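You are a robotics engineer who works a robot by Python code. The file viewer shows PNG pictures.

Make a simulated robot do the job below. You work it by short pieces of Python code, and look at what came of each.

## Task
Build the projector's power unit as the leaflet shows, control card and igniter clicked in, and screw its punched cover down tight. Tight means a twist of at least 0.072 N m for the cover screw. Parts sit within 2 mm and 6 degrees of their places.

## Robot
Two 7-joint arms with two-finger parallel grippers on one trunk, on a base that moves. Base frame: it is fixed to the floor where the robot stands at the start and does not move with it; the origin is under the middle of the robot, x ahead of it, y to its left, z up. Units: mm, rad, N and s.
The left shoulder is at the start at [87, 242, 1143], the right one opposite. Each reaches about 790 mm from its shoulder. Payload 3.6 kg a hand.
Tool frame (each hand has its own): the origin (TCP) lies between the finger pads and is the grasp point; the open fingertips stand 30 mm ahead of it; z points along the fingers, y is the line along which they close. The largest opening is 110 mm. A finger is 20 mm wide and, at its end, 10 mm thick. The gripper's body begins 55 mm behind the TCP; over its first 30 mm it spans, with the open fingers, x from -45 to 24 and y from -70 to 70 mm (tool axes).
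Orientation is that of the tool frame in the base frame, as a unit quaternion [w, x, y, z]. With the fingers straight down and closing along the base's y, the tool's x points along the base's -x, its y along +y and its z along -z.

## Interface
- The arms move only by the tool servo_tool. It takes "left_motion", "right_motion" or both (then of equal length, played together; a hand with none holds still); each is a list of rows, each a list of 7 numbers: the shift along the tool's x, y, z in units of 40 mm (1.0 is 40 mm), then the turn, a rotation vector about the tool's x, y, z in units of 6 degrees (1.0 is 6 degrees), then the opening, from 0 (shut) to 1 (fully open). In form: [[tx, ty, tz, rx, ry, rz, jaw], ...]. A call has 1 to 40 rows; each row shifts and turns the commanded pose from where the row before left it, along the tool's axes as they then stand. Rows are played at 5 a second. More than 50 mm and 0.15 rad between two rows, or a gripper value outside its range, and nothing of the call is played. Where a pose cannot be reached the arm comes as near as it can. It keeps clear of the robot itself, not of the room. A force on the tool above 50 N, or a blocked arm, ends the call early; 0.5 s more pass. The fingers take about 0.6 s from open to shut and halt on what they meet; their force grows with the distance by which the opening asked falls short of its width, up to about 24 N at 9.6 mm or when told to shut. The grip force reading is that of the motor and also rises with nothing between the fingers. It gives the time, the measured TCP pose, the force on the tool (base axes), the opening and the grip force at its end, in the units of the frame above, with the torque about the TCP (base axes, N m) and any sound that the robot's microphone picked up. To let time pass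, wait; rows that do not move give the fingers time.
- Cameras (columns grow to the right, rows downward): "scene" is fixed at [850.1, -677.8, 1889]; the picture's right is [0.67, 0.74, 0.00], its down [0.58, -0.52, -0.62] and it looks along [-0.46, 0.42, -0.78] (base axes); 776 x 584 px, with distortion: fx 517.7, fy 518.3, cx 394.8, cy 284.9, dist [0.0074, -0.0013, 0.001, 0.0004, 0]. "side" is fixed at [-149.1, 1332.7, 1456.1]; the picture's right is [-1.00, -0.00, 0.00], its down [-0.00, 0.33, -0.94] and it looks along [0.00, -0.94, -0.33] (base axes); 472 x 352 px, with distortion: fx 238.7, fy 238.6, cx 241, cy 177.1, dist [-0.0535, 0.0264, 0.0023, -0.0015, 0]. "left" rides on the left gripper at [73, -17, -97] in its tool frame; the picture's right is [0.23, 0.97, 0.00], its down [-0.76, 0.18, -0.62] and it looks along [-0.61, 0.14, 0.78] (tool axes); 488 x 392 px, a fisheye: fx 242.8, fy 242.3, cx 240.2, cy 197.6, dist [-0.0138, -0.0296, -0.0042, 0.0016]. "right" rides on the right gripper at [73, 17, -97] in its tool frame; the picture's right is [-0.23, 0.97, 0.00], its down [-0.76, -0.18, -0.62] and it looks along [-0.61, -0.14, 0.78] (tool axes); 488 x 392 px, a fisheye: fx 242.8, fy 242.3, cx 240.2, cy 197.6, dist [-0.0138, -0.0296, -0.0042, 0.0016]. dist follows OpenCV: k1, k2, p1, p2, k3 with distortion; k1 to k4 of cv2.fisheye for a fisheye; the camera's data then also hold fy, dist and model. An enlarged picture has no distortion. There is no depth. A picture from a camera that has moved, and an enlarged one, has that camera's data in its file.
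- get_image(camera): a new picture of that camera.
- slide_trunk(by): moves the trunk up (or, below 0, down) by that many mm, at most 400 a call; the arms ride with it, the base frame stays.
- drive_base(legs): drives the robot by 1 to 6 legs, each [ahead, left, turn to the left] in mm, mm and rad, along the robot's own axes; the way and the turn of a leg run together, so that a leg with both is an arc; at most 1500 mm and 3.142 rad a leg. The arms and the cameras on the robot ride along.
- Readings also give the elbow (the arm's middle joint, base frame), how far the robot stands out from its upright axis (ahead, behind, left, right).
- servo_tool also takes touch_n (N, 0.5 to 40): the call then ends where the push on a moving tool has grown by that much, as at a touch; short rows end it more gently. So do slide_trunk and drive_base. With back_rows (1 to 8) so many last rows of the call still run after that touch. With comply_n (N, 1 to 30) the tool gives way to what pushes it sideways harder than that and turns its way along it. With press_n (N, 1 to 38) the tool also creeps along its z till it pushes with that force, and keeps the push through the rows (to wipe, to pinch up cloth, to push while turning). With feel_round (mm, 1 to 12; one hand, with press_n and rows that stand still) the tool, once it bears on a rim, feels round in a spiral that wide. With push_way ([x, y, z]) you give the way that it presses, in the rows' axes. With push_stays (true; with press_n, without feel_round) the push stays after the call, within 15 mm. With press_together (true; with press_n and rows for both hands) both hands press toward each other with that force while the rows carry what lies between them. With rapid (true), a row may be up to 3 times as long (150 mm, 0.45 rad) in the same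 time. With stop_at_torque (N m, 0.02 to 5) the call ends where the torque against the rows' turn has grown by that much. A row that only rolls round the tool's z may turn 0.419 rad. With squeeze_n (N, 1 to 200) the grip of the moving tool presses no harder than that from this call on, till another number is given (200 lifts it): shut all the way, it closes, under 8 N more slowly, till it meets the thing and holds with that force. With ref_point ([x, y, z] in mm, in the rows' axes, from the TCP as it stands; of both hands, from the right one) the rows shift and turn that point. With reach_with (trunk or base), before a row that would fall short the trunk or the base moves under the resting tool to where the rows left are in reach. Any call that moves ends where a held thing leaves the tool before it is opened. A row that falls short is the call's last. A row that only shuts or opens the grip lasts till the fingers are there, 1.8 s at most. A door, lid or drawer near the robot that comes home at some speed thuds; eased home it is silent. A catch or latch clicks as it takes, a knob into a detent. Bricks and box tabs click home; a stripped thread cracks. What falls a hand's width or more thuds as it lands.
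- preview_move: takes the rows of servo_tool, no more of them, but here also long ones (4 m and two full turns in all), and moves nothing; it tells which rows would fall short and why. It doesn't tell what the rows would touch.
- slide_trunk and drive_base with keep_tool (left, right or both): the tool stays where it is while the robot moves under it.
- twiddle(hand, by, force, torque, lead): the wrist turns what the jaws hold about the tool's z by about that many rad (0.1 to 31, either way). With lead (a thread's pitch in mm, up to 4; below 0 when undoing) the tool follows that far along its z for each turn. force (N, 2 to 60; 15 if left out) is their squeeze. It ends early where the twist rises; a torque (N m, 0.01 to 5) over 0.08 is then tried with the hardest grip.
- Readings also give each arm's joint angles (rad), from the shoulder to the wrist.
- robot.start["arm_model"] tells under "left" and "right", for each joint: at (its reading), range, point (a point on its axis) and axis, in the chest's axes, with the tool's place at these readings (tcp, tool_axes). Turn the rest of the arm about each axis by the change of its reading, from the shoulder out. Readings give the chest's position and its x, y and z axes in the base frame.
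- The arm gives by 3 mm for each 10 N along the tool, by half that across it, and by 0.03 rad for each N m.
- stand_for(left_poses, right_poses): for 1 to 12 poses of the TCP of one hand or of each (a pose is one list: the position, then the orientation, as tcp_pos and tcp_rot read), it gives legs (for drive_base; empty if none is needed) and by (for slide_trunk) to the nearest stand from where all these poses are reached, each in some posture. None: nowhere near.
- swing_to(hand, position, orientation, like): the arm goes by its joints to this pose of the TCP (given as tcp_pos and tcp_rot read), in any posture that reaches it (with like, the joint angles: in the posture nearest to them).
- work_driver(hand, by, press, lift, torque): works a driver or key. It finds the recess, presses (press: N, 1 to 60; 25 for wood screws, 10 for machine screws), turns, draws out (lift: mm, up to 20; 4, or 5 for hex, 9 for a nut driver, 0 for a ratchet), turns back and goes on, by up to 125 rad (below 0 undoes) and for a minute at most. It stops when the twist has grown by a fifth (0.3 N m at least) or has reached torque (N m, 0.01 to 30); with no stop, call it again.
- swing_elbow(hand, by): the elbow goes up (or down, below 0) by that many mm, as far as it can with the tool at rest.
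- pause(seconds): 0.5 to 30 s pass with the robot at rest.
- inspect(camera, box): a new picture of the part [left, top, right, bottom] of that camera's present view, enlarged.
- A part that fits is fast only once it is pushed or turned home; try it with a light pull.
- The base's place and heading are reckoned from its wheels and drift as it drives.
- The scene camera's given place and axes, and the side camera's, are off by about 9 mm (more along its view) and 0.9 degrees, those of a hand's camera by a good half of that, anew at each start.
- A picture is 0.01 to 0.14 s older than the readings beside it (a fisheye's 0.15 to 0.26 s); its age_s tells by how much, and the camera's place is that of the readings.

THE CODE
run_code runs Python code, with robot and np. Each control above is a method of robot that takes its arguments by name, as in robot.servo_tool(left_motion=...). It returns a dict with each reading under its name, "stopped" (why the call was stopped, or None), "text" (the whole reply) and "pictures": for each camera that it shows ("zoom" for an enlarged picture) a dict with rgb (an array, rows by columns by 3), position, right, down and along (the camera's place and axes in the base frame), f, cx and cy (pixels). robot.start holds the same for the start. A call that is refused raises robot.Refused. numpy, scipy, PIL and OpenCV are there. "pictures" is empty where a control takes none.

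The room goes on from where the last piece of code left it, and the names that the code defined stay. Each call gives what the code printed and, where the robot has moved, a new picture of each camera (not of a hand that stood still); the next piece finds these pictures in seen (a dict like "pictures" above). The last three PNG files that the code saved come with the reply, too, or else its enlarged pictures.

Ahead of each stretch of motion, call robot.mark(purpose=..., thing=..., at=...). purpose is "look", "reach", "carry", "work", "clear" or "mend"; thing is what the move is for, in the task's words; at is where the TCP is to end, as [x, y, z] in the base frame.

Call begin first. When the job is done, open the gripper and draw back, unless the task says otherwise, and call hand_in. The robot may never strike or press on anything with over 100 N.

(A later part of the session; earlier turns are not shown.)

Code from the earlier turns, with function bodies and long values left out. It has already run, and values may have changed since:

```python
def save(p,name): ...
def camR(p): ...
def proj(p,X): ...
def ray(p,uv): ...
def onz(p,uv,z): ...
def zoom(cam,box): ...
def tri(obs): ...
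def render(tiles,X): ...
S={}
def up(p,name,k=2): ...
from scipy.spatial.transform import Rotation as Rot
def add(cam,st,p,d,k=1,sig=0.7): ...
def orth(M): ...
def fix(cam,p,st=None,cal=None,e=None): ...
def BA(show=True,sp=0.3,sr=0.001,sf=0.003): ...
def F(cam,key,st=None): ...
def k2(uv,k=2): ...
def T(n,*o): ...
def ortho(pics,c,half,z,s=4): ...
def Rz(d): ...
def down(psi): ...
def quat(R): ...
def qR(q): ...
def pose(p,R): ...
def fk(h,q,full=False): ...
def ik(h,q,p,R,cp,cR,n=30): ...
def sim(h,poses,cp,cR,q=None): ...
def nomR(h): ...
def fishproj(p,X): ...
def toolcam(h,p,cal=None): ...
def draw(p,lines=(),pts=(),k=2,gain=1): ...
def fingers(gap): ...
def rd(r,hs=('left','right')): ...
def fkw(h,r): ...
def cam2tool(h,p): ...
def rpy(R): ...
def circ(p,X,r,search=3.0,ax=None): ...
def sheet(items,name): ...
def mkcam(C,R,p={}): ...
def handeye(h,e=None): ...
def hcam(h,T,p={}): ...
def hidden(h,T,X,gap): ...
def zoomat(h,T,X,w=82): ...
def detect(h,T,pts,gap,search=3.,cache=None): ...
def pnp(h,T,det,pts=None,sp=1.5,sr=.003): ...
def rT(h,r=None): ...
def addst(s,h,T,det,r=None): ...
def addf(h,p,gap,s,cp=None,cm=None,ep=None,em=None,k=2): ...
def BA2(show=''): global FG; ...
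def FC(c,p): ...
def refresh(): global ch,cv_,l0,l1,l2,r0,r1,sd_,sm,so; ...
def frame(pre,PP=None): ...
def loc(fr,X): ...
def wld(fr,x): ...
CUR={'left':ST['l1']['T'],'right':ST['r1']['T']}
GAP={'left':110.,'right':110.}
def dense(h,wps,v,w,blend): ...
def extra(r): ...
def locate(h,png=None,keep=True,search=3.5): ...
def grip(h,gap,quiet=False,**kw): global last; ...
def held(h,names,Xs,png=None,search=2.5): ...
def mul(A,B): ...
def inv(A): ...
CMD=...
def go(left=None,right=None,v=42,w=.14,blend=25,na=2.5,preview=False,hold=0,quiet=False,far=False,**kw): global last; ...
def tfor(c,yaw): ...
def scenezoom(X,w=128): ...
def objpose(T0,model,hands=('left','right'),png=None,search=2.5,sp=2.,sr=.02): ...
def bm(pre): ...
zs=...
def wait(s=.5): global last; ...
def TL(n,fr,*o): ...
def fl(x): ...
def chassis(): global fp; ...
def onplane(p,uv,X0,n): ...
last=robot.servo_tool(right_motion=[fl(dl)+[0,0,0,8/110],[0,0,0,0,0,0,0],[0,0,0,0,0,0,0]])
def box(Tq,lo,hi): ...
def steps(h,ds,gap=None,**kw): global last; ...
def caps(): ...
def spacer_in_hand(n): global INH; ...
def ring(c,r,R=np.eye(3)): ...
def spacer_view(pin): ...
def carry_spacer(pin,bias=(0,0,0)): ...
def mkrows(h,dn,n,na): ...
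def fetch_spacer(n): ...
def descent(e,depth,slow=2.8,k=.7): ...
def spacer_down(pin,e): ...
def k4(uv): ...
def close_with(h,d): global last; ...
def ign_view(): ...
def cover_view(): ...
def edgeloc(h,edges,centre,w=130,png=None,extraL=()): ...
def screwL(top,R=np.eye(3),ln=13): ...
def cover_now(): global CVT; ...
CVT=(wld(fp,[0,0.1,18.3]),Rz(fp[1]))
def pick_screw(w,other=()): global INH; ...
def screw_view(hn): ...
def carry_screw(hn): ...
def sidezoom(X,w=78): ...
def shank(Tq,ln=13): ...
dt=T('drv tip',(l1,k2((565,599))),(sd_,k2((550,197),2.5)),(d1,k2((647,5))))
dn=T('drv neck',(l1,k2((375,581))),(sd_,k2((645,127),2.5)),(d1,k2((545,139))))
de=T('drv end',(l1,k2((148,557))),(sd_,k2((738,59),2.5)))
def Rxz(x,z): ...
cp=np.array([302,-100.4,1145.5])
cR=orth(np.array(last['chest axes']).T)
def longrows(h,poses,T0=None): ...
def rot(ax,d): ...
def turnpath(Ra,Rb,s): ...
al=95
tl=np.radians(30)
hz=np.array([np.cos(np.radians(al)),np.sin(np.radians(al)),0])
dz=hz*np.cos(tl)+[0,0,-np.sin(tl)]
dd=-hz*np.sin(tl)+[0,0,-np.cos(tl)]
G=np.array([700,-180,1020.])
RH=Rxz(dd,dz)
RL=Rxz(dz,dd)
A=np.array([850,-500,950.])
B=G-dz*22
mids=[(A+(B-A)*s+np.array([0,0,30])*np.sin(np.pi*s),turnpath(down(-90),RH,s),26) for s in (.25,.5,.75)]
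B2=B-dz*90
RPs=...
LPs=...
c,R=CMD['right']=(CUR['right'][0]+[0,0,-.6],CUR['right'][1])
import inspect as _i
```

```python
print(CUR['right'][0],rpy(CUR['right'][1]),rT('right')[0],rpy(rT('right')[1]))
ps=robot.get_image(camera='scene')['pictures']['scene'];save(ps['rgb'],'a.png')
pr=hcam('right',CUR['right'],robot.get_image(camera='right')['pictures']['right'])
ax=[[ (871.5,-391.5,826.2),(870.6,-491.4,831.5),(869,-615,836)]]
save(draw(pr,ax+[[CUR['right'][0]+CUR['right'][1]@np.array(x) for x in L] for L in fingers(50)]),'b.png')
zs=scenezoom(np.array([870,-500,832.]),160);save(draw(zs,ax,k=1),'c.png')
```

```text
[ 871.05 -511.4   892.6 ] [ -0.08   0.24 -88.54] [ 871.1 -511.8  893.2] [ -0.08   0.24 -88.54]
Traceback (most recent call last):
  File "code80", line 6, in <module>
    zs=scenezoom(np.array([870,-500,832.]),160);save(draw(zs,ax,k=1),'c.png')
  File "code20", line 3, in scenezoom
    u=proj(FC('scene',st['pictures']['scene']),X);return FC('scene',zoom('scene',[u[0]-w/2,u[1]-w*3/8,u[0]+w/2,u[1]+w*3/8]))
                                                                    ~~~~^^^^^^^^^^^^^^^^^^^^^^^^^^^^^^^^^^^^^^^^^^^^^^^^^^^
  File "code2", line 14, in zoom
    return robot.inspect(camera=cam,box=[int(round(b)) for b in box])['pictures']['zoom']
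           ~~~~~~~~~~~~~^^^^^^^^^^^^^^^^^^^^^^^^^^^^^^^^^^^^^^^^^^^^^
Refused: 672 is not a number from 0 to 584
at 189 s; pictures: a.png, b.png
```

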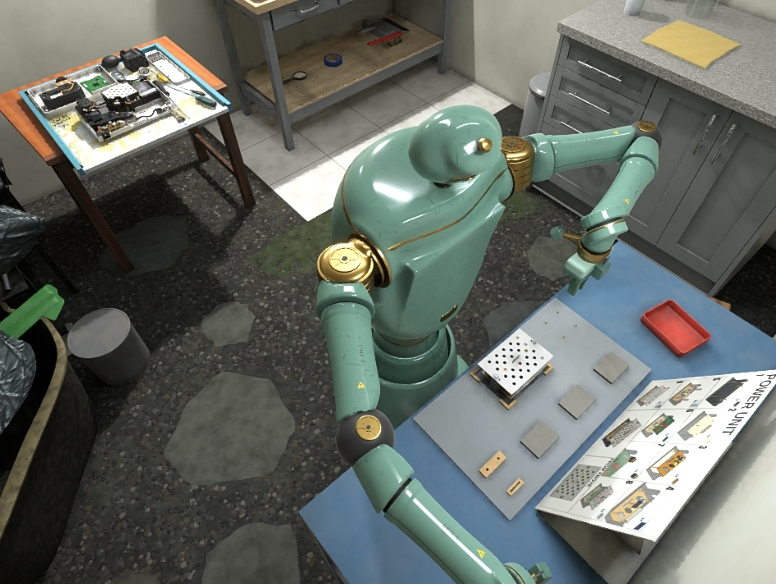

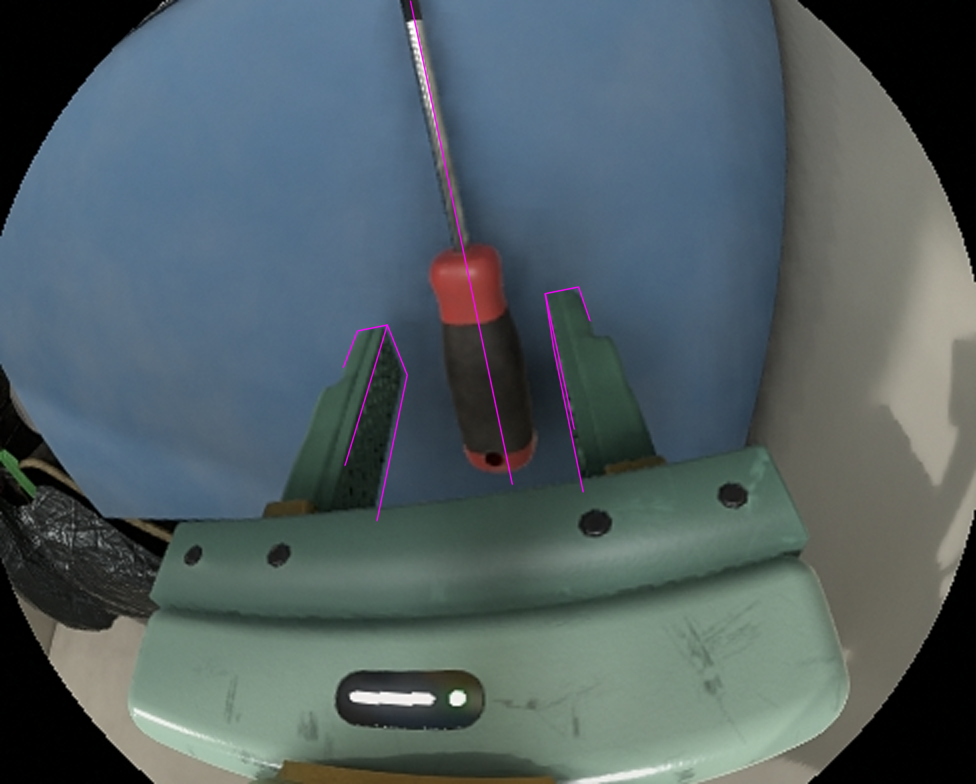

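```python
for nm,uv,z in [('neck',(463,252),833),('red mid',(470,290),834),('red/black',(474,315),834),('black mid',(485,380),835),('butt',(500,450),836),('butt end',(503,470),836),('shaft',(414,20),827.5),('shaft',(444,170),831)]:
    print(nm,onz(pr,k2(uv,2),z).round(1))
for a,b,z in [((430,275),(501,262),834),((440,320),(507,310),834),((446,380),(524,372),835),((463,450),(536,435),836)]:
    A_,B_=onz(pr,k2(a,2),z),onz(pr,k2(b,2),z);print(((A_+B_)/2).round(1),abs(A_[0]-B_[0]).round(1))
z1=zoomat('right',CUR['right'],np.array([868,-535,835.]),150);up(z1,'a.png',2)
z2=zoomat('right',CUR['right'],np.array([871,-420,828.]),100);up(z2,'b.png',2)
```

```text
neck [ 870.6 -495.3  833. ]
red mid [ 870.2 -509.4  834. ]
red/black [ 869.5 -519.8  834. ]
black mid [ 867.9 -549.9  835. ]
butt [ 867.3 -590.5  836. ]
butt end [ 866.4 -604.1  836. ]
shaft [ 871.  -430.5  827.5]
shaft [ 870.3 -468.6  831. ]
[ 870.2 -501.   834. ] 25.7
[ 869.2 -519.7  834. ] 25.7
[ 868.2 -547.9  835. ] 32.3
[ 867.6 -585.7  836. ] 34.4
at 189 s; pictures: a.png, b.png
```

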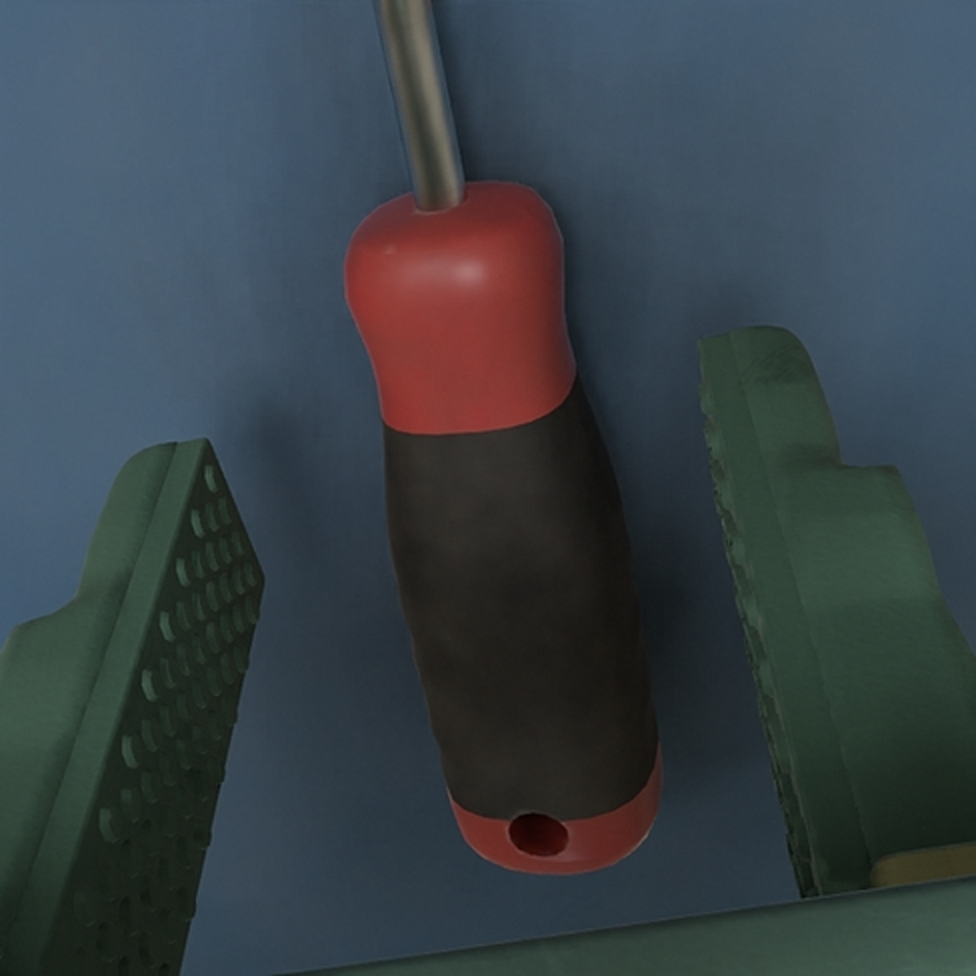

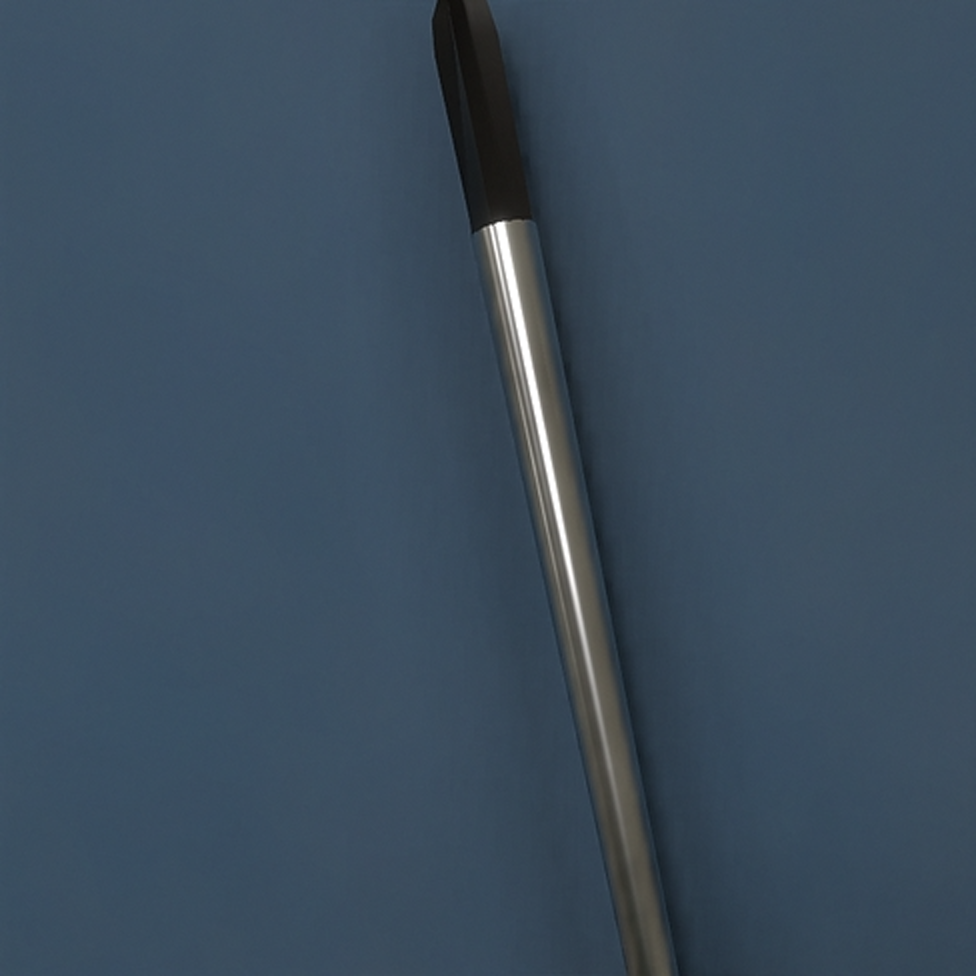

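```python
robot.mark(purpose='reach',thing='screwdriver',at=[870,-511,856.5])
DG=(np.array([869.8,-511.,856.5]),down(-91.4))
go(right=[(DG[0],DG[1],44)],far=True,v=20,na=2,hold=1)
grip('right',0,squeeze_n=200)
wait();rd(last,('right',))
DGr=rT('right');DGc=CMD['right']
```

```text
t 190.3 stopped None
right [870.7, -511.9, 858.0] rpy [  0.     0.32 -91.21] F [0.1, 0.3, 0.3] T [0.02, -0.02, 0.0] gap 44.1 gf 0.1 q [1.635, 0.654, -1.684, 0.737, -1.991, 1.646, -1.955]
  > right joints allow a turn about the tool's z of: [5.061, -1.047]
t 191.3 stopped None
right [869.6, -511.8, 858.1] rpy [ -0.25  -0.24 -91.78] F [0.2, -2.6, 0.9] T [-0.09, -0.01, 0.02] gap 26.8 gf 24.4 q [1.635, 0.668, -1.681, 0.768, -1.998, 1.634, -1.925]
  > left_mean force: [0.01, -0.09, -0.09]
  > right_mean force: [0.01, -0.69, 0.69]
  > right joints allow a turn about the tool's z of: [5.061, -1.047]
t 191.8 stopped None
right [869.6, -511.8, 858.1] rpy [ -0.25  -0.24 -91.78] F [0.2, -2.1, 1.1] T [-0.12, 0.0, 0.04] gap 26.8 gf 24.1 q [1.635, 0.668, -1.681, 0.768, -1.998, 1.634, -1.925]
at 192 s; pictures: scene, right, side
```

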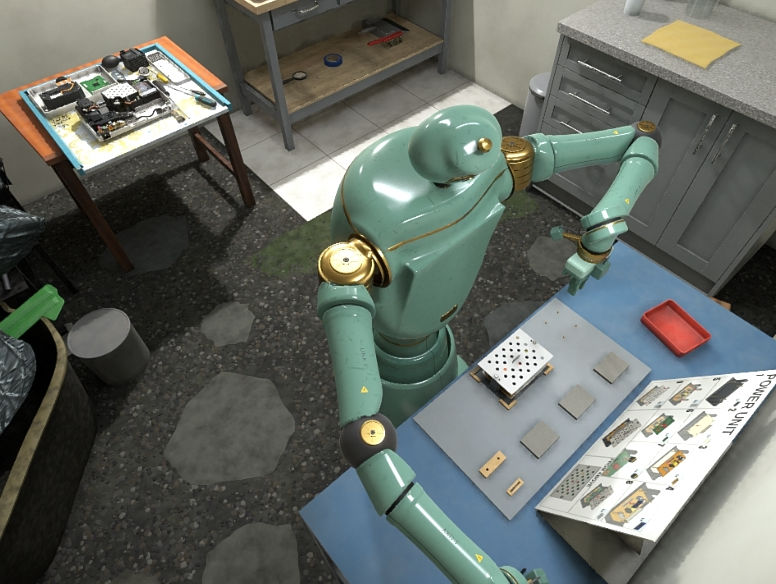

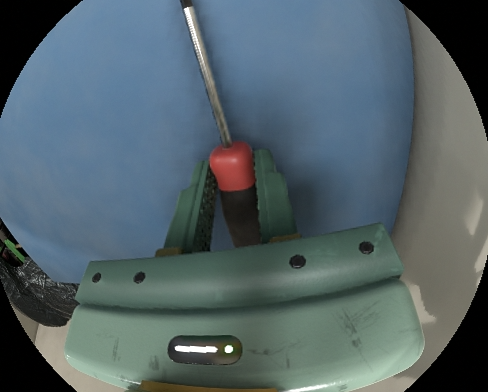

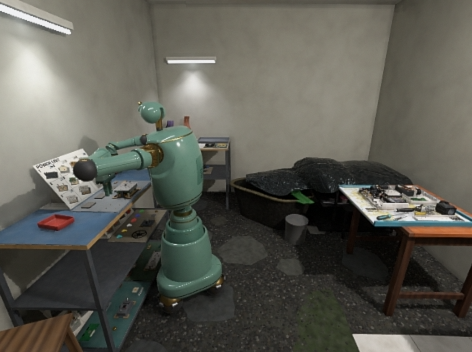

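```python
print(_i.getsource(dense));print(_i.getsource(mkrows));print(mids)
tipT=np.array([121.,0,31]);butT=np.array([-95.,0,21])
lf=np.array([[817+150*a+ (0),-298+420*b,822+261*a] for a in np.linspace(0,1,30) for b in np.linspace(0,1,40)])
def chk(wp):
    d=dense('right',wp,42,.14,25)
    Ps,Rs=d[0],d[1]
    Rs=Rs.as_matrix() if hasattr(Rs,'as_matrix') else Rs
    for i in np.linspace(0,len(Ps)-1,16).astype(int):
        t=Ps[i]+Rs[i]@tipT;b=Ps[i]+Rs[i]@butT;c=Ps[i]+Rs[i]@np.array([90,17,-97])
        print(Ps[i].round(0),'tip',t.round(0),'butt',b.round(0),'leaflet',[round(np.linalg.norm(lf-q,axis=1).min()) for q in(t,b,c,Ps[i])])
wpR=[(np.array([855,-508,940.]),down(-91),0)]
for s in (.25,.5,.75):
    p=np.array([855,-508,940.])*(1-s)+B*s+np.array([-45*np.sin(np.pi*s),0,15*np.sin(np.pi*s)]);wpR.append((p,turnpath(down(-91),RH,s),0))
wpR.append((B,RH,0))
chk(wpR)
```

```text
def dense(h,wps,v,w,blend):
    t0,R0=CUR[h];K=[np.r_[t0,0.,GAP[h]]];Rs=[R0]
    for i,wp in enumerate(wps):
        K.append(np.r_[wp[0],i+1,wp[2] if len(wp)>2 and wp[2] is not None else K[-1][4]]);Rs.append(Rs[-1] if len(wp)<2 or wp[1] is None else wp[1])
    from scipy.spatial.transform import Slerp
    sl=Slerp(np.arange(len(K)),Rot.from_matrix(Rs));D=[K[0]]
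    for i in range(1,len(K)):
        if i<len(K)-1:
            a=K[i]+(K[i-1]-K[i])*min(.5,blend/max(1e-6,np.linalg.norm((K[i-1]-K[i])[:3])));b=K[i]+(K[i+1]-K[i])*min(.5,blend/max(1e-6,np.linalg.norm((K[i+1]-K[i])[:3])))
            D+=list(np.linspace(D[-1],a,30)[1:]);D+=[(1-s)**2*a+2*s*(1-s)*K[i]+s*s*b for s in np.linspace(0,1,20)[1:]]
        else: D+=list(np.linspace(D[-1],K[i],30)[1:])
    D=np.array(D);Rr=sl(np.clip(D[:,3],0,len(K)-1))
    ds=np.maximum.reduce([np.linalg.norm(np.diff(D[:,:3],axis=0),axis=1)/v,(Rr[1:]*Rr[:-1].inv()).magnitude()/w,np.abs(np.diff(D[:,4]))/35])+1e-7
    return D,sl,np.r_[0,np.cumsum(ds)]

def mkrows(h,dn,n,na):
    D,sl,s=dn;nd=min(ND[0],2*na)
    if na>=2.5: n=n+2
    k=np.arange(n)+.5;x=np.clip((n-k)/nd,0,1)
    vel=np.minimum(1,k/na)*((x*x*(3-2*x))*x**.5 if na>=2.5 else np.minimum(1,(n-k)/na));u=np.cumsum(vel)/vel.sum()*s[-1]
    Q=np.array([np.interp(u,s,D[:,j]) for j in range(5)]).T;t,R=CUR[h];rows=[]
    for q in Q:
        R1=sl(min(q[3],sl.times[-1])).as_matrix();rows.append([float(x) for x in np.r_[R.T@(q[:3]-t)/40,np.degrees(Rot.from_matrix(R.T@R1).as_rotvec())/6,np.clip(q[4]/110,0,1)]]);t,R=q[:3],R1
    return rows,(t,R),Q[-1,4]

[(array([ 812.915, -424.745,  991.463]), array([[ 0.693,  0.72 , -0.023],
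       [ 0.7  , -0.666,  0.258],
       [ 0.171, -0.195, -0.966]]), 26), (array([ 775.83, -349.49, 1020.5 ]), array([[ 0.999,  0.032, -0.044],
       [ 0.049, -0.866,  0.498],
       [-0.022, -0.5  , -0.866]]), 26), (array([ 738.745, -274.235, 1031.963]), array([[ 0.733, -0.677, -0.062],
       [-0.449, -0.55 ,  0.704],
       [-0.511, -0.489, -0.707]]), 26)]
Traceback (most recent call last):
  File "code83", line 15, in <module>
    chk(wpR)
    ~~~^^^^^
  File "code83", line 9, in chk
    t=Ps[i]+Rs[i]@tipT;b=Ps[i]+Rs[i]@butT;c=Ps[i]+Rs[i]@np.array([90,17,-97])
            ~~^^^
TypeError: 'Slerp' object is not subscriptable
at 192 s; pictures: none, as the robot has not moved
```

```python
def chk(wp):
    D,sl,s=dense('right',wp,42,.14,25)
    for u in np.linspace(0,s[-1],16):
        i=min(np.searchsorted(s,u),len(D)-1);p=D[i,:3];R=sl(min(D[i,3],sl.times[-1])).as_matrix()
        t=p+R@tipT;b=p+R@butT;c=p+R@np.array([90,17,-97])
        print(p.round(0),'tip',t.round(0),'butt',b.round(0),'leaflet',[round(np.linalg.norm(lf-q,axis=1).min()) for q in(t,b,c,p)])
chk(wpR)
print(CMD['left'][0],G-dd*160)
wpL=[(np.array([610,40,1090.]),None,None),(G-dd*165,RL,55)]
from scipy.spatial.transform import Slerp
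wpL[0]=(wpL[0][0],Slerp([0,1],Rot.from_matrix([CMD['left'][1],RL]))(.5).as_matrix(),36)
go(left=wpL,right=wpR,far=True,v=40,blend=50,na=3,hold=2,preview=True)
```

```text
[ 870. -511.  856.] tip [ 873. -390.  826.] butt [ 867. -606.  836.] leaflet [103, 310, 124, 215]
[ 857. -508.  925.] tip [ 859. -387.  894.] butt [ 855. -603.  904.] leaflet [89, 305, 130, 210]
[ 838. -489.  948.] tip [ 862. -369.  924.] butt [ 818. -581.  922.] leaflet [72, 287, 129, 196]
[ 818. -467.  958.] tip [ 866. -353.  940.] butt [ 779. -551.  926.] leaflet [58, 267, 129, 182]
[ 798. -445.  967.] tip [ 869. -343.  955.] butt [ 740. -515.  933.] leaflet [50, 249, 133, 172]
[ 779. -421.  977.] tip [ 870. -337.  966.] butt [ 705. -474.  942.] leaflet [47, 236, 140, 165]
[ 765. -400.  984.] tip [ 869. -334.  970.] butt [ 680. -437.  953.] leaflet [46, 230, 144, 162]
[ 749. -377.  992.] tip [ 864. -333.  971.] butt [ 656. -393.  968.] leaflet [49, 232, 152, 164]
[ 735. -354. 1000.] tip [ 855. -333.  970.] butt [ 640. -348.  984.] leaflet [54, 240, 162, 169]
[ 727. -333. 1005.] tip [ 843. -329.  961.] butt [ 632. -310. 1003.] leaflet [56, 251, 164, 173]
[ 719. -310. 1011.] tip [ 827. -323.  950.] butt [ 631. -272. 1023.] leaflet [60, 262, 167, 179]
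[ 712. -287. 1016.] tip [ 807. -314.  939.] butt [ 635. -235. 1043.] leaflet [69, 268, 172, 188]
[ 708. -264. 1021.] tip [ 783. -300.  928.] butt [ 645. -203. 1063.] leaflet [82, 269, 175, 194]
[ 705. -243. 1024.] tip [ 758. -281.  918.] butt [ 659. -177. 1079.] leaflet [99, 265, 178, 198]
[ 703. -221. 1028.] tip [ 732. -259.  912.] butt [ 677. -154. 1093.] leaflet [119, 256, 184, 201]
[ 702. -199. 1031.] tip [ 705. -233.  911.] butt [ 696. -134. 1103.] leaflet [142, 245, 197, 204]
[575. 135. 950.] [ 693.028 -100.304 1158.564]
28 every row is in reach
at 192 s; pictures: scene, side
```

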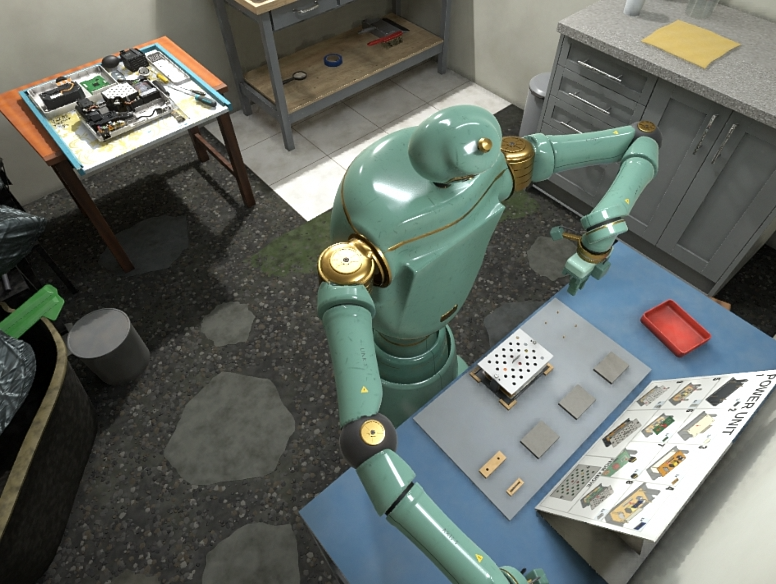

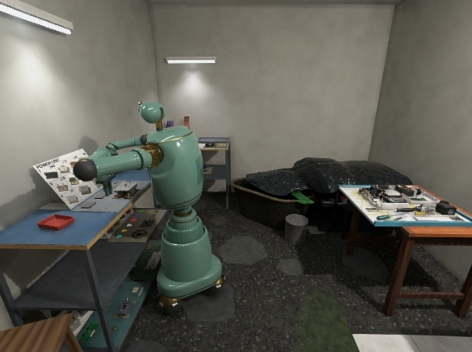

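```python
pg0=toolcam('right',robot.get_image(camera='right')['pictures']['right'])
robot.mark(purpose='carry',thing='screwdriver',at=fl(B))
go(left=wpL,right=wpR,far=True,v=40,blend=50,na=3,hold=3)
```

```text
t 198.5 stopped None
left [692.6, -99.5, 1163.4] rpy [-30.01  -2.41 -85.7 ] F [-0.5, -0.1, 0.1] T [-0.03, -0.01, 0.0] gap 55.7 gf 0.1 q [1.868, 0.394, -1.093, 1.73, 2.409, -1.864, 0.52]
right [703.2, -198.5, 1030.5] rpy [59.86  4.35 92.36] F [-0.4, -0.3, -0.5] T [0.0, -0.02, -0.03] gap 26.8 gf 23.8 q [1.274, 0.883, -0.99, 1.911, -1.419, 1.264, 1.957]
  > left_mean force: [0.18, 0.11, 0.06]
  > right_mean force: [0.21, 0.27, -0.79]
  > left joints allow a turn about the tool's z of: [4.189, -3.142]
  > right joints allow a turn about the tool's z of: [1.047, -4.887]
at 199 s; pictures: scene, right, left, side
```

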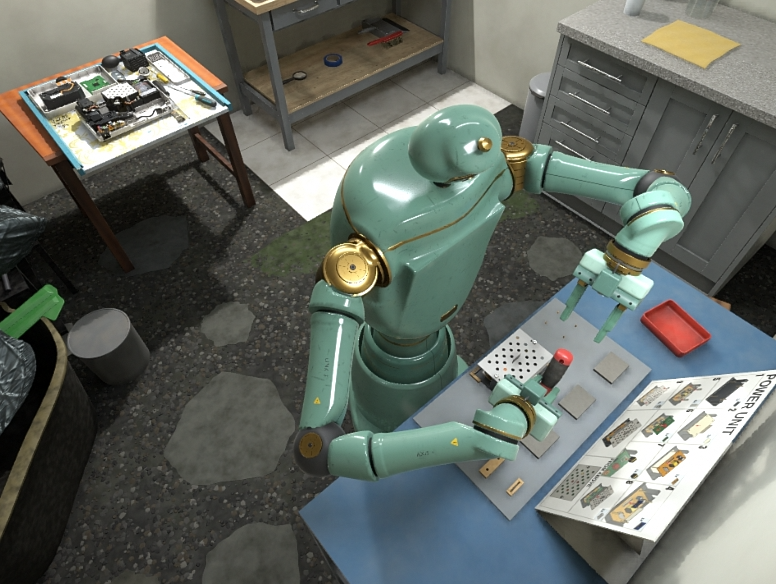

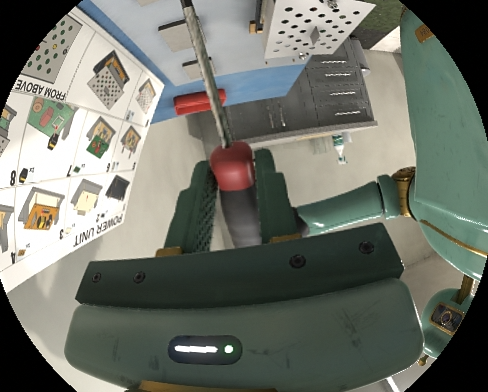

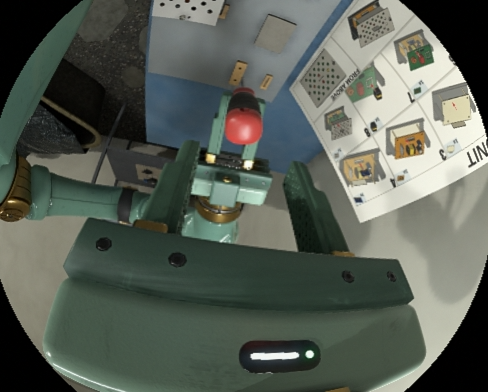

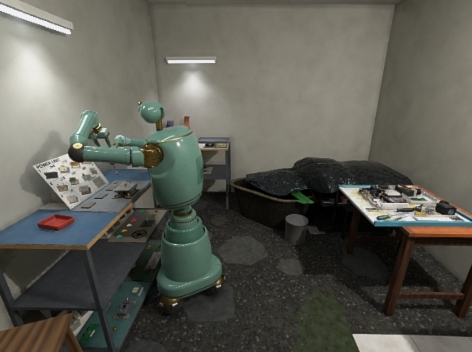

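```python
TR=rT('right');TL=rT('left');CUR['right']=TR;CUR['left']=TL
tipW=TR[0]+TR[1]@tipT;butW=TR[0]+TR[1]@butT
axl=[np.linspace(tipW,butW,10)]
fr=[[TR[0]+TR[1]@np.array(x) for x in L] for L in fingers(27)]
fL=[[TL[0]+TL[1]@np.array(x) for x in L] for L in fingers(55.7)]
S['h_s']=scenezoom((G+butW)/2,96);S['h_l']=zoomat('left',TL,(G+butW)/2,82);S['h_r']=zoomat('right',TR,(G+tipW)/2+dd*5,150)
save(draw(S['h_s'],axl+fr,k=1),'a.png');save(draw(S['h_l'],axl+fr,k=2,gain=1.3),'b.png');save(draw(S['h_r'],axl+fr,k=2,gain=1.3),'c.png')
```

```text
at 199 s; pictures: a.png, b.png, c.png
```

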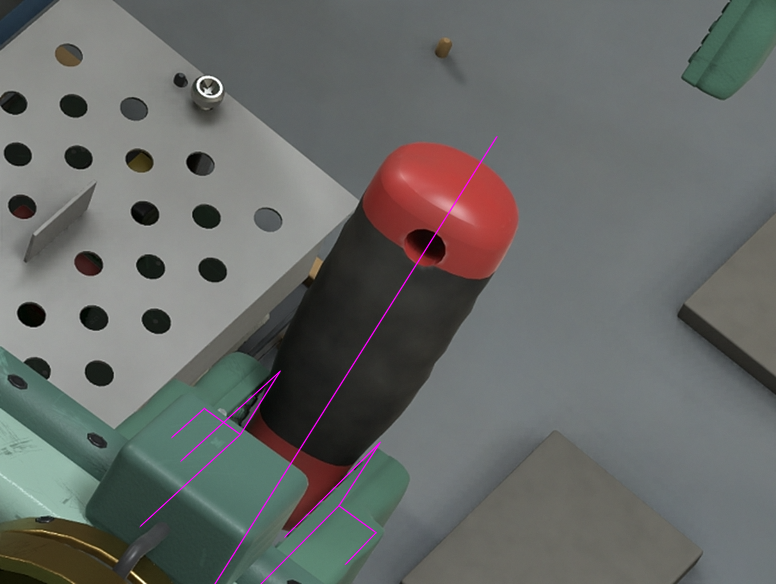

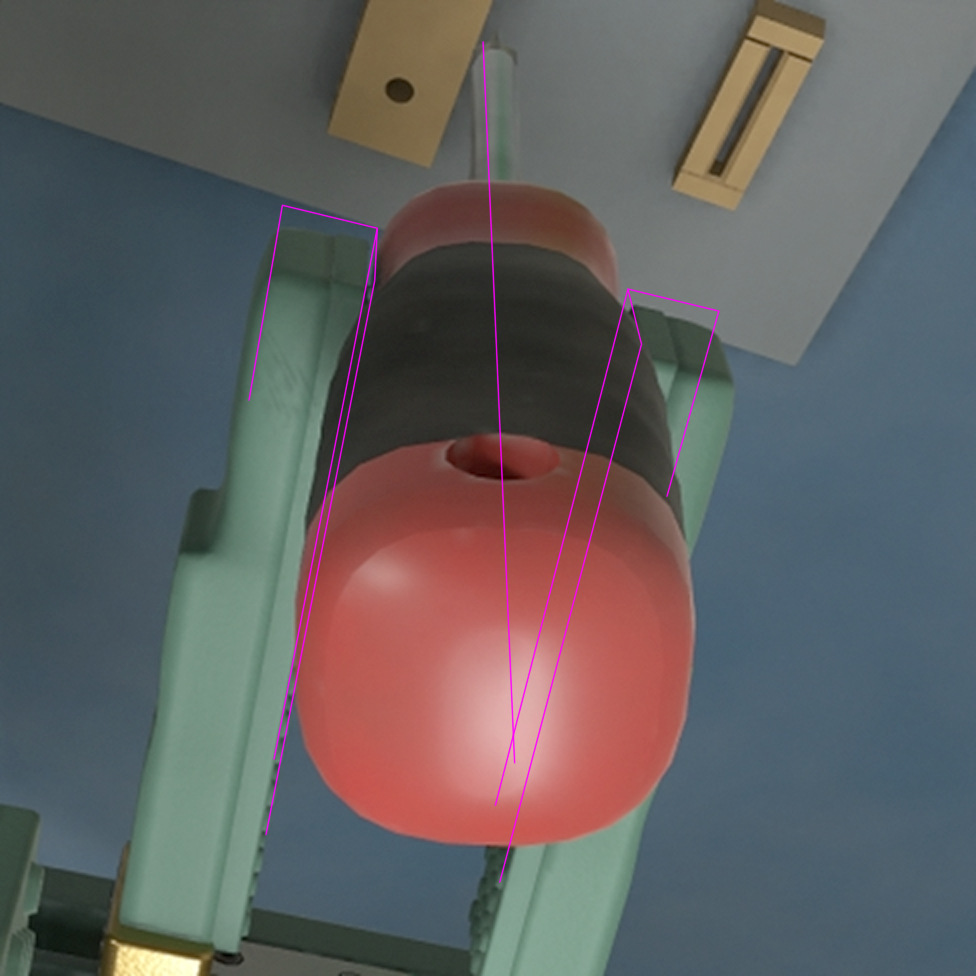

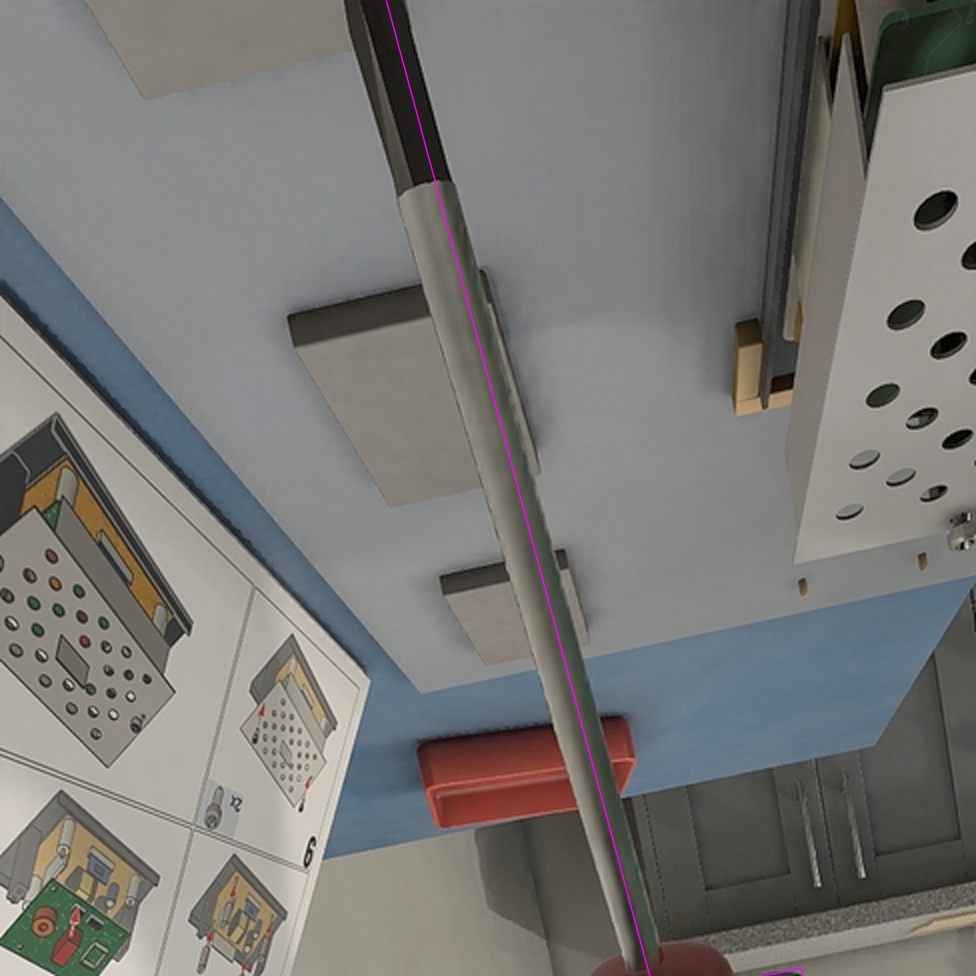

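```python
bu=T('butt',(S['h_s'],(452,178)),(S['h_l'],k2((495,683),2)));print(TR[1].T@(bu-TR[0]),TL[1].T@(bu-TL[0]))
try:
    TRs=locate('right',None,keep=False);TLs=locate('left',None,keep=False)
except Exception as e: print(e)
CUR['right']=TR;CUR['left']=TL
S['h_s2']=scenezoom((G+tipW)/2,96);save(draw(S['h_s2'],axl,k=1),'a.png')
S['h_r2']=zoomat('right',TR,tipW,120);save(draw(S['h_r2'],axl,k=2),'b.png')
S['h_d']=sidezoom(G,60);save(draw(S['h_d'],axl+fr+fL,k=2,gain=1.3),'c.png')
```

```text
butt [ 696.2 -140.5 1089.9] [1. 1.]
[-80.64    2.08   20.787] [ 1.224  0.187 84.236]
right seen at [ 702.93 -200.56 1031.31] [59.92  4.33 92.27] n 16 res 0.22 sd [0.26 0.19 0.23] | vs plan [-0.27 -2.06  0.81] [ 0.05  0.07 -0.06] | vs reading [-0.3 -2.1  0.8]
left seen at [ 692.17  -99.61 1163.43] [-30.02  -2.38 -85.73] n 3 res 0.16 sd [0.75 0.85 0.97] | vs plan [-0.43 -0.11  0.03] [-0.01  0.01 -0.04] | vs reading [-0.4 -0.1  0. ]
at 199 s; pictures: a.png, b.png, c.png
```

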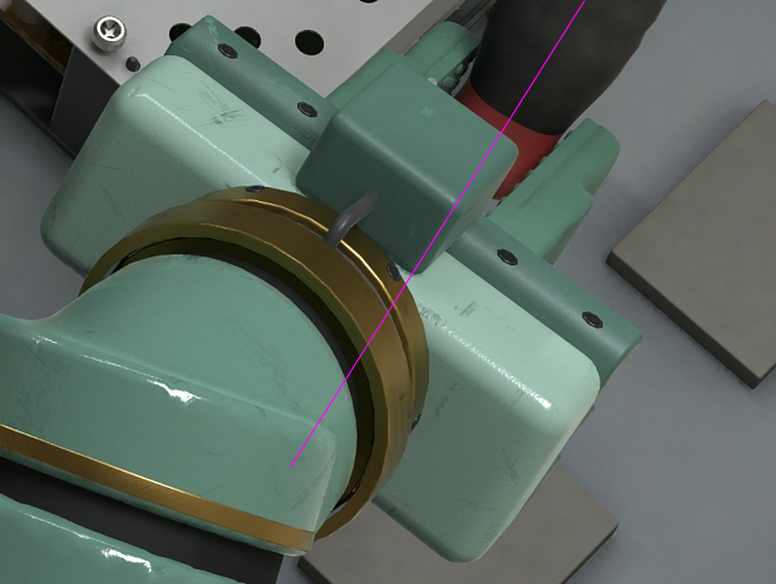

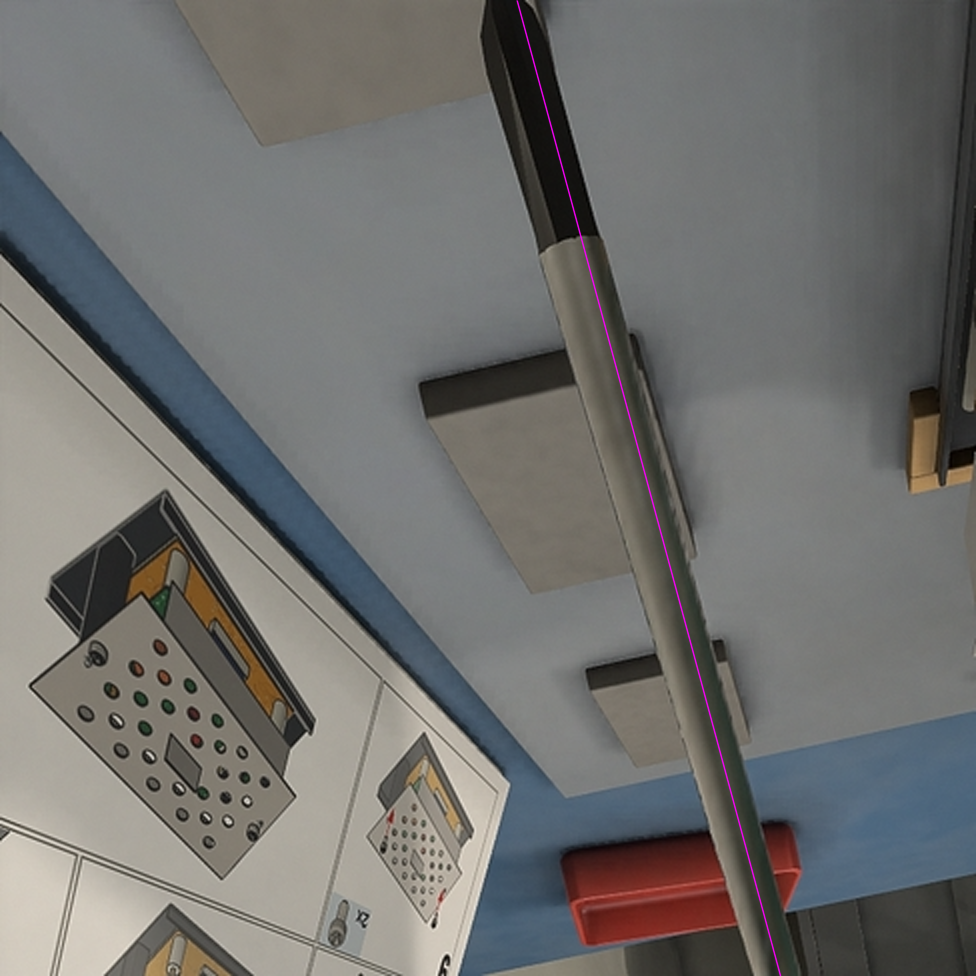

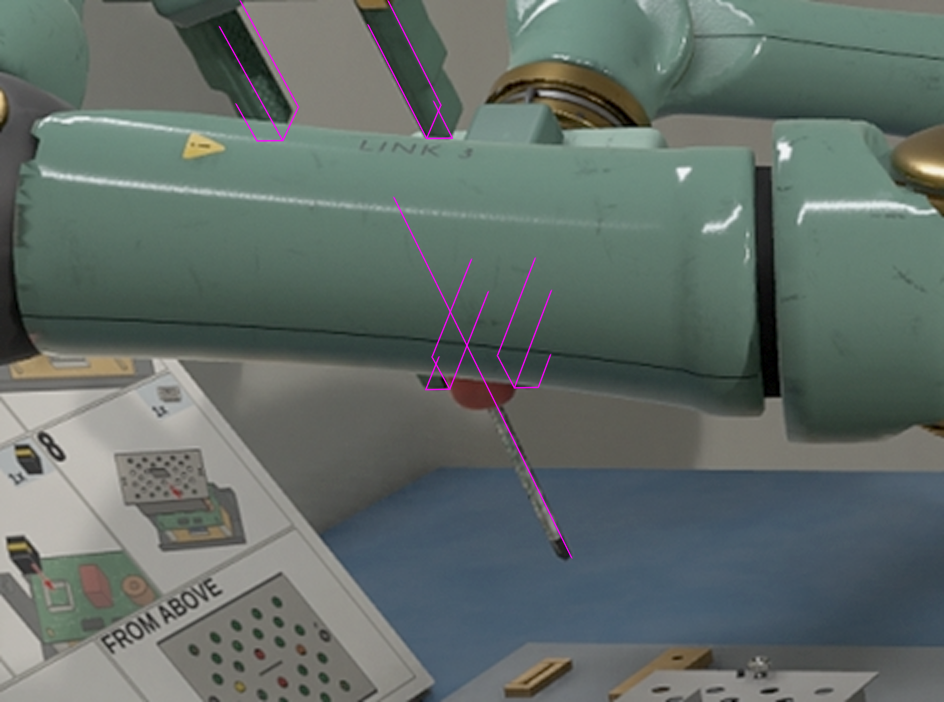

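```python
ti=T('tip',(S['h_d'],k2((567,562),2)),(S['h_l'],k2((495,37),2)));print(np.linalg.norm(ti-bu))
r_=ray(S['h_l'],k2((495,37),2));c_=S['h_l']['position'];r_=r_/np.linalg.norm(r_)
for L_ in (198,202,206):
    b_=r_@(c_-bu);t_=-b_+np.sqrt(b_*b_-((c_-bu)@(c_-bu)-L_*L_));X=c_+t_*r_
    print(L_,X.round(1),'R',(TRs[1].T@(X-TRs[0])).round(1),'L',(TL[1].T@(X-TL[0])).round(1))
print('butt R',(TRs[1].T@(bu-TRs[0])).round(1),'L',(TL[1].T@(bu-TL[0])).round(1))
# shaft width seen by the right camera
pt=hcam('right',(np.zeros(3),np.eye(3)),{k:v for k,v in S['h_r2'].items()}) if False else S['h_r2']
for a,b in [((540,255),(604,238)),((735,900),(780,890))]:
    ra,rb=ray(pt,k2(a,2)),ray(pt,k2(b,2));ra/=np.linalg.norm(ra);rb/=np.linalg.norm(rb);an=np.arccos(ra@rb);m=(ra+rb)/2
    for dia in(6,): print((TR[1].T@(pt['position']+m*dia/an-TR[0])).round(1))
```

```text
tip [ 707.8 -232.2  908.2] [0.4 0.4]
203.8497384147765
198 [ 706.8 -228.7  912.9] R [116.7  -1.9  34.6] L [ 13.1   3.4 281.9]
202 [ 707.3 -231.3  909.8] R [120.7  -2.2  33.9] L [ 12.5   3.6 285.9]
206 [ 707.8 -233.8  906.6] R [124.8  -2.5  33.3] L [ 11.9   3.9 289.9]
butt R [-80.9   1.8  23. ] L [ 1.2  0.2 84.2]
[103.6  -0.5  27.3]
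[44.5 -0.8 31.5]
at 199 s; pictures: none, as the robot has not moved
```

```python
ti=np.array([707.3,-231.3,909.8]);a_=(ti-bu)/np.linalg.norm(ti-bu)
y_=-TRs[1][:,1];y_=y_-a_*(a_@y_);y_/=np.linalg.norm(y_);RL2=np.c_[np.cross(y_,a_),y_,a_]
LG=(bu+a_*23+np.array([.3,0,0]),RL2);print(LG[0],rpy(RL2),CMD['left'][0]-TL[0],rpy(CMD['left'][1]))
wp=[(LG[0]-a_*55,RL2,48),(LG[0],RL2,44)]
go(left=wp,far=True,v=30,na=3,hold=2,preview=True)
robot.mark(purpose='reach',thing='screwdriver handle',at=fl(LG[0]))
go(left=wp,far=True,v=30,na=3,hold=2)
TL=rT('left');print('butt',TL[1].T@(bu-TL[0]),'tip',TL[1].T@(ti-TL[0]),rT('right')[0]-TR[0])
fL=[[TL[0]+TL[1]@np.array(x) for x in L] for L in fingers(44)];axl=[[TL[0]+TL[1][:,2]*s for s in np.linspace(-23,180,12)]]
save(draw(scenezoom(bu+a_*20,96),axl+fL,k=1),'a.png');save(draw(zoomat('left',TL,TL[0]+TL[1][:,2]*40,170),axl+fL,k=2,gain=1.3),'b.png')
```

```text
[ 697.799 -150.855 1069.398] [-26.75  -3.14 -85.55] [ 0.21   1.686 -0.506] [-29.91  -2.5  -85.67]
7 every row is in reach
t 200.8 stopped None
left [699.0, -152.3, 1068.5] rpy [-26.74  -2.74 -85.48] F [-0.4, 0.0, -0.1] T [0.0, -0.03, 0.01] gap 44.1 gf 0.1 q [1.714, 0.264, -1.203, 1.73, 2.129, -1.758, 0.513]
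  > left_mean force: [0.33, -0.3, -0.28]
  > right_mean force: [-0.41, -0.29, -0.73]
  > left joints allow a turn about the tool's z of: [4.014, -3.316]
butt [  1.01   -1.514 -24.522] tip [  0.88   -0.118 177.468] [-0.1 -0.1  0.1]
at 201 s; pictures: scene, left, side, a.png, b.png
```

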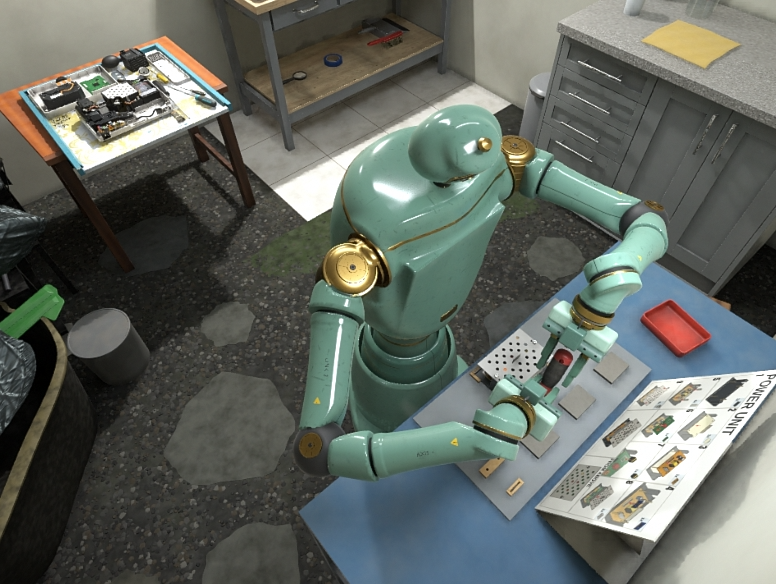

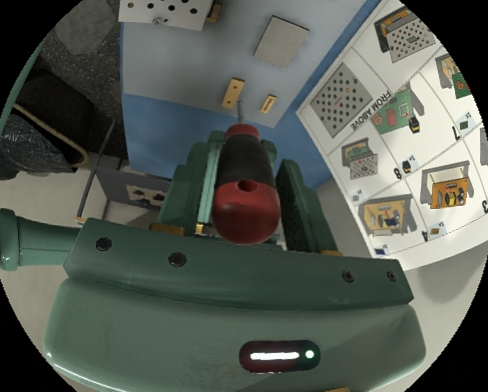

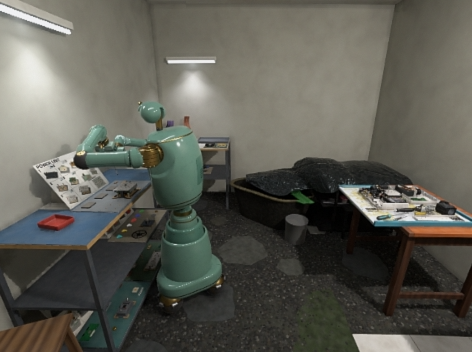

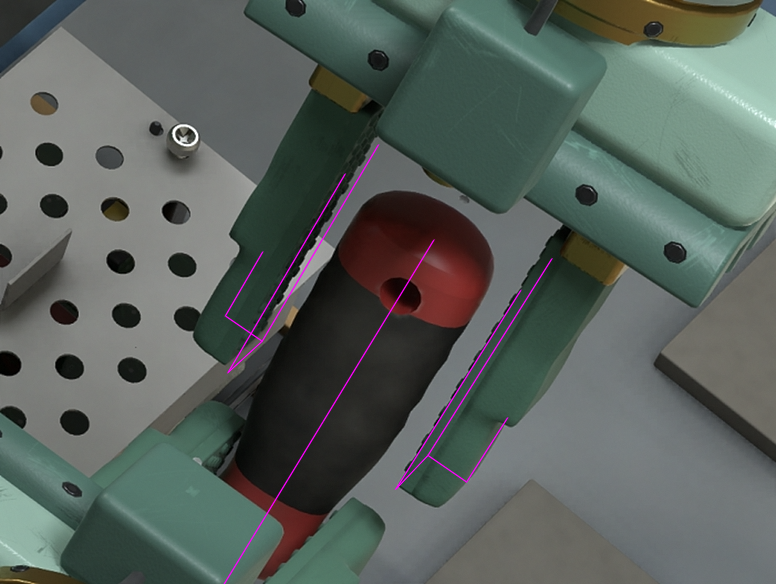

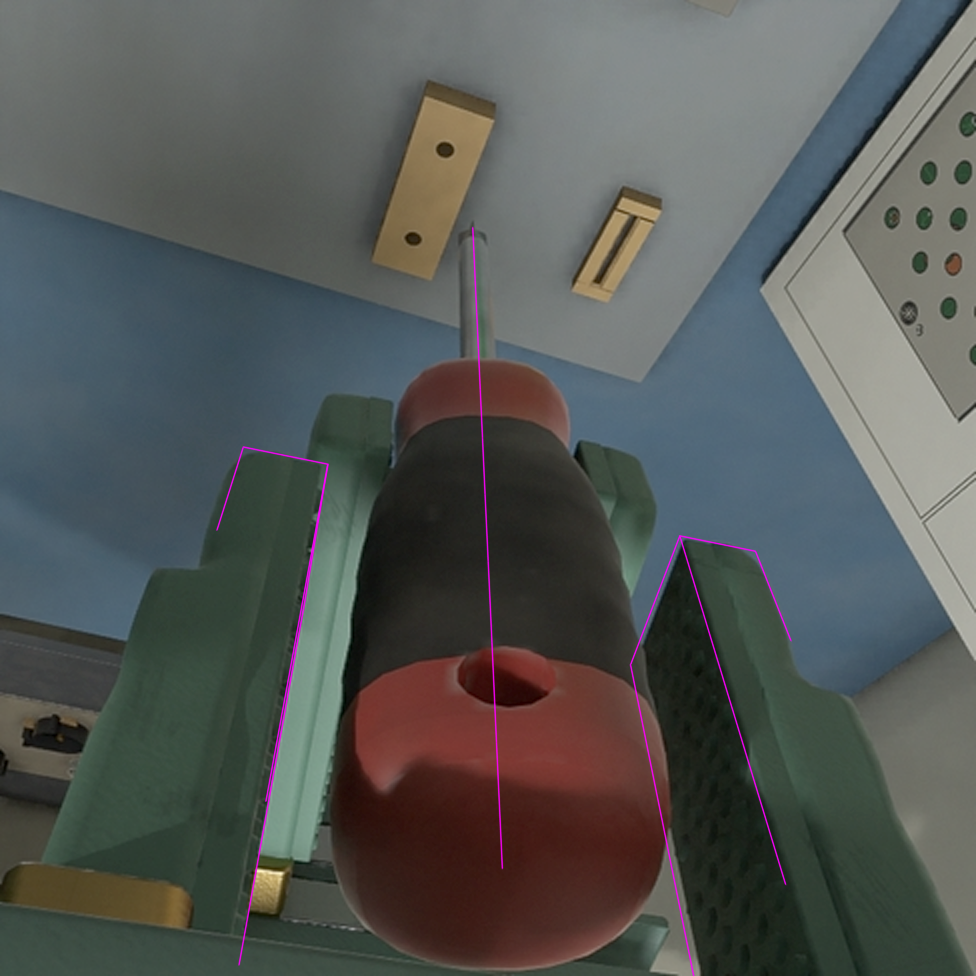

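```python
last=robot.servo_tool(left_motion=[[.4/40,-.8/40,0,0,0,0,44/110],[0]*7,[0]*7,[0]*7,[0]*7],squeeze_n=200);GAP['left']=0
CMD['left']=(CMD['left'][0]+CMD['left'][1]@np.array([.4,-.8,0]),CMD['left'][1])
rd(last,('left','right'));extra(last)
TL=rT('left');CUR['left']=TL;print('butt',TL[1].T@(bu-TL[0]),'tip',TL[1].T@(ti-TL[0]),rT('right')[0]-TR[0])
HO=dict(L=CMD['left'],R=CMD['right'],Lr=TL,Rr=rT('right'))
axl=[[TL[0]+TL[1][:,2]*s for s in np.linspace(-23,178,12)]]
save(draw(scenezoom(bu+a_*20,96),axl,k=1),'a.png');save(draw(zoomat('left',TL,TL[0]+TL[1][:,2]*40,170),axl,k=2,gain=1.3),'b.png')
```

```text
t 202.1 stopped None
left [698.1, -152.2, 1069.5] rpy [-26.82  -2.98 -85.54] F [2.9, 0.7, 1.3] T [0.0, -0.06, -0.01] gap 33.1 gf 23.7 q [1.714, 0.265, -1.204, 1.737, 2.126, -1.756, 0.52]
right [702.0, -200.1, 1029.7] rpy [59.89  4.48 92.57] F [-2.4, 0.0, -2.1] T [-0.04, -0.03, 0.12] gap 26.8 gf 23.7 q [1.274, 0.883, -0.99, 1.911, -1.417, 1.265, 1.953]
  > left_mean force: [2.35, 0.12, 0.42]
  > right_mean force: [-2.25, -0.08, -0.8]
  > left joints allow a turn about the tool's z of: [4.014, -3.316]
butt [  1.265  -0.54  -23.546] tip [  1.452   0.036 178.447] [-1.2 -1.6 -0.8]
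at 202 s; pictures: scene, left, side, a.png, b.png
```

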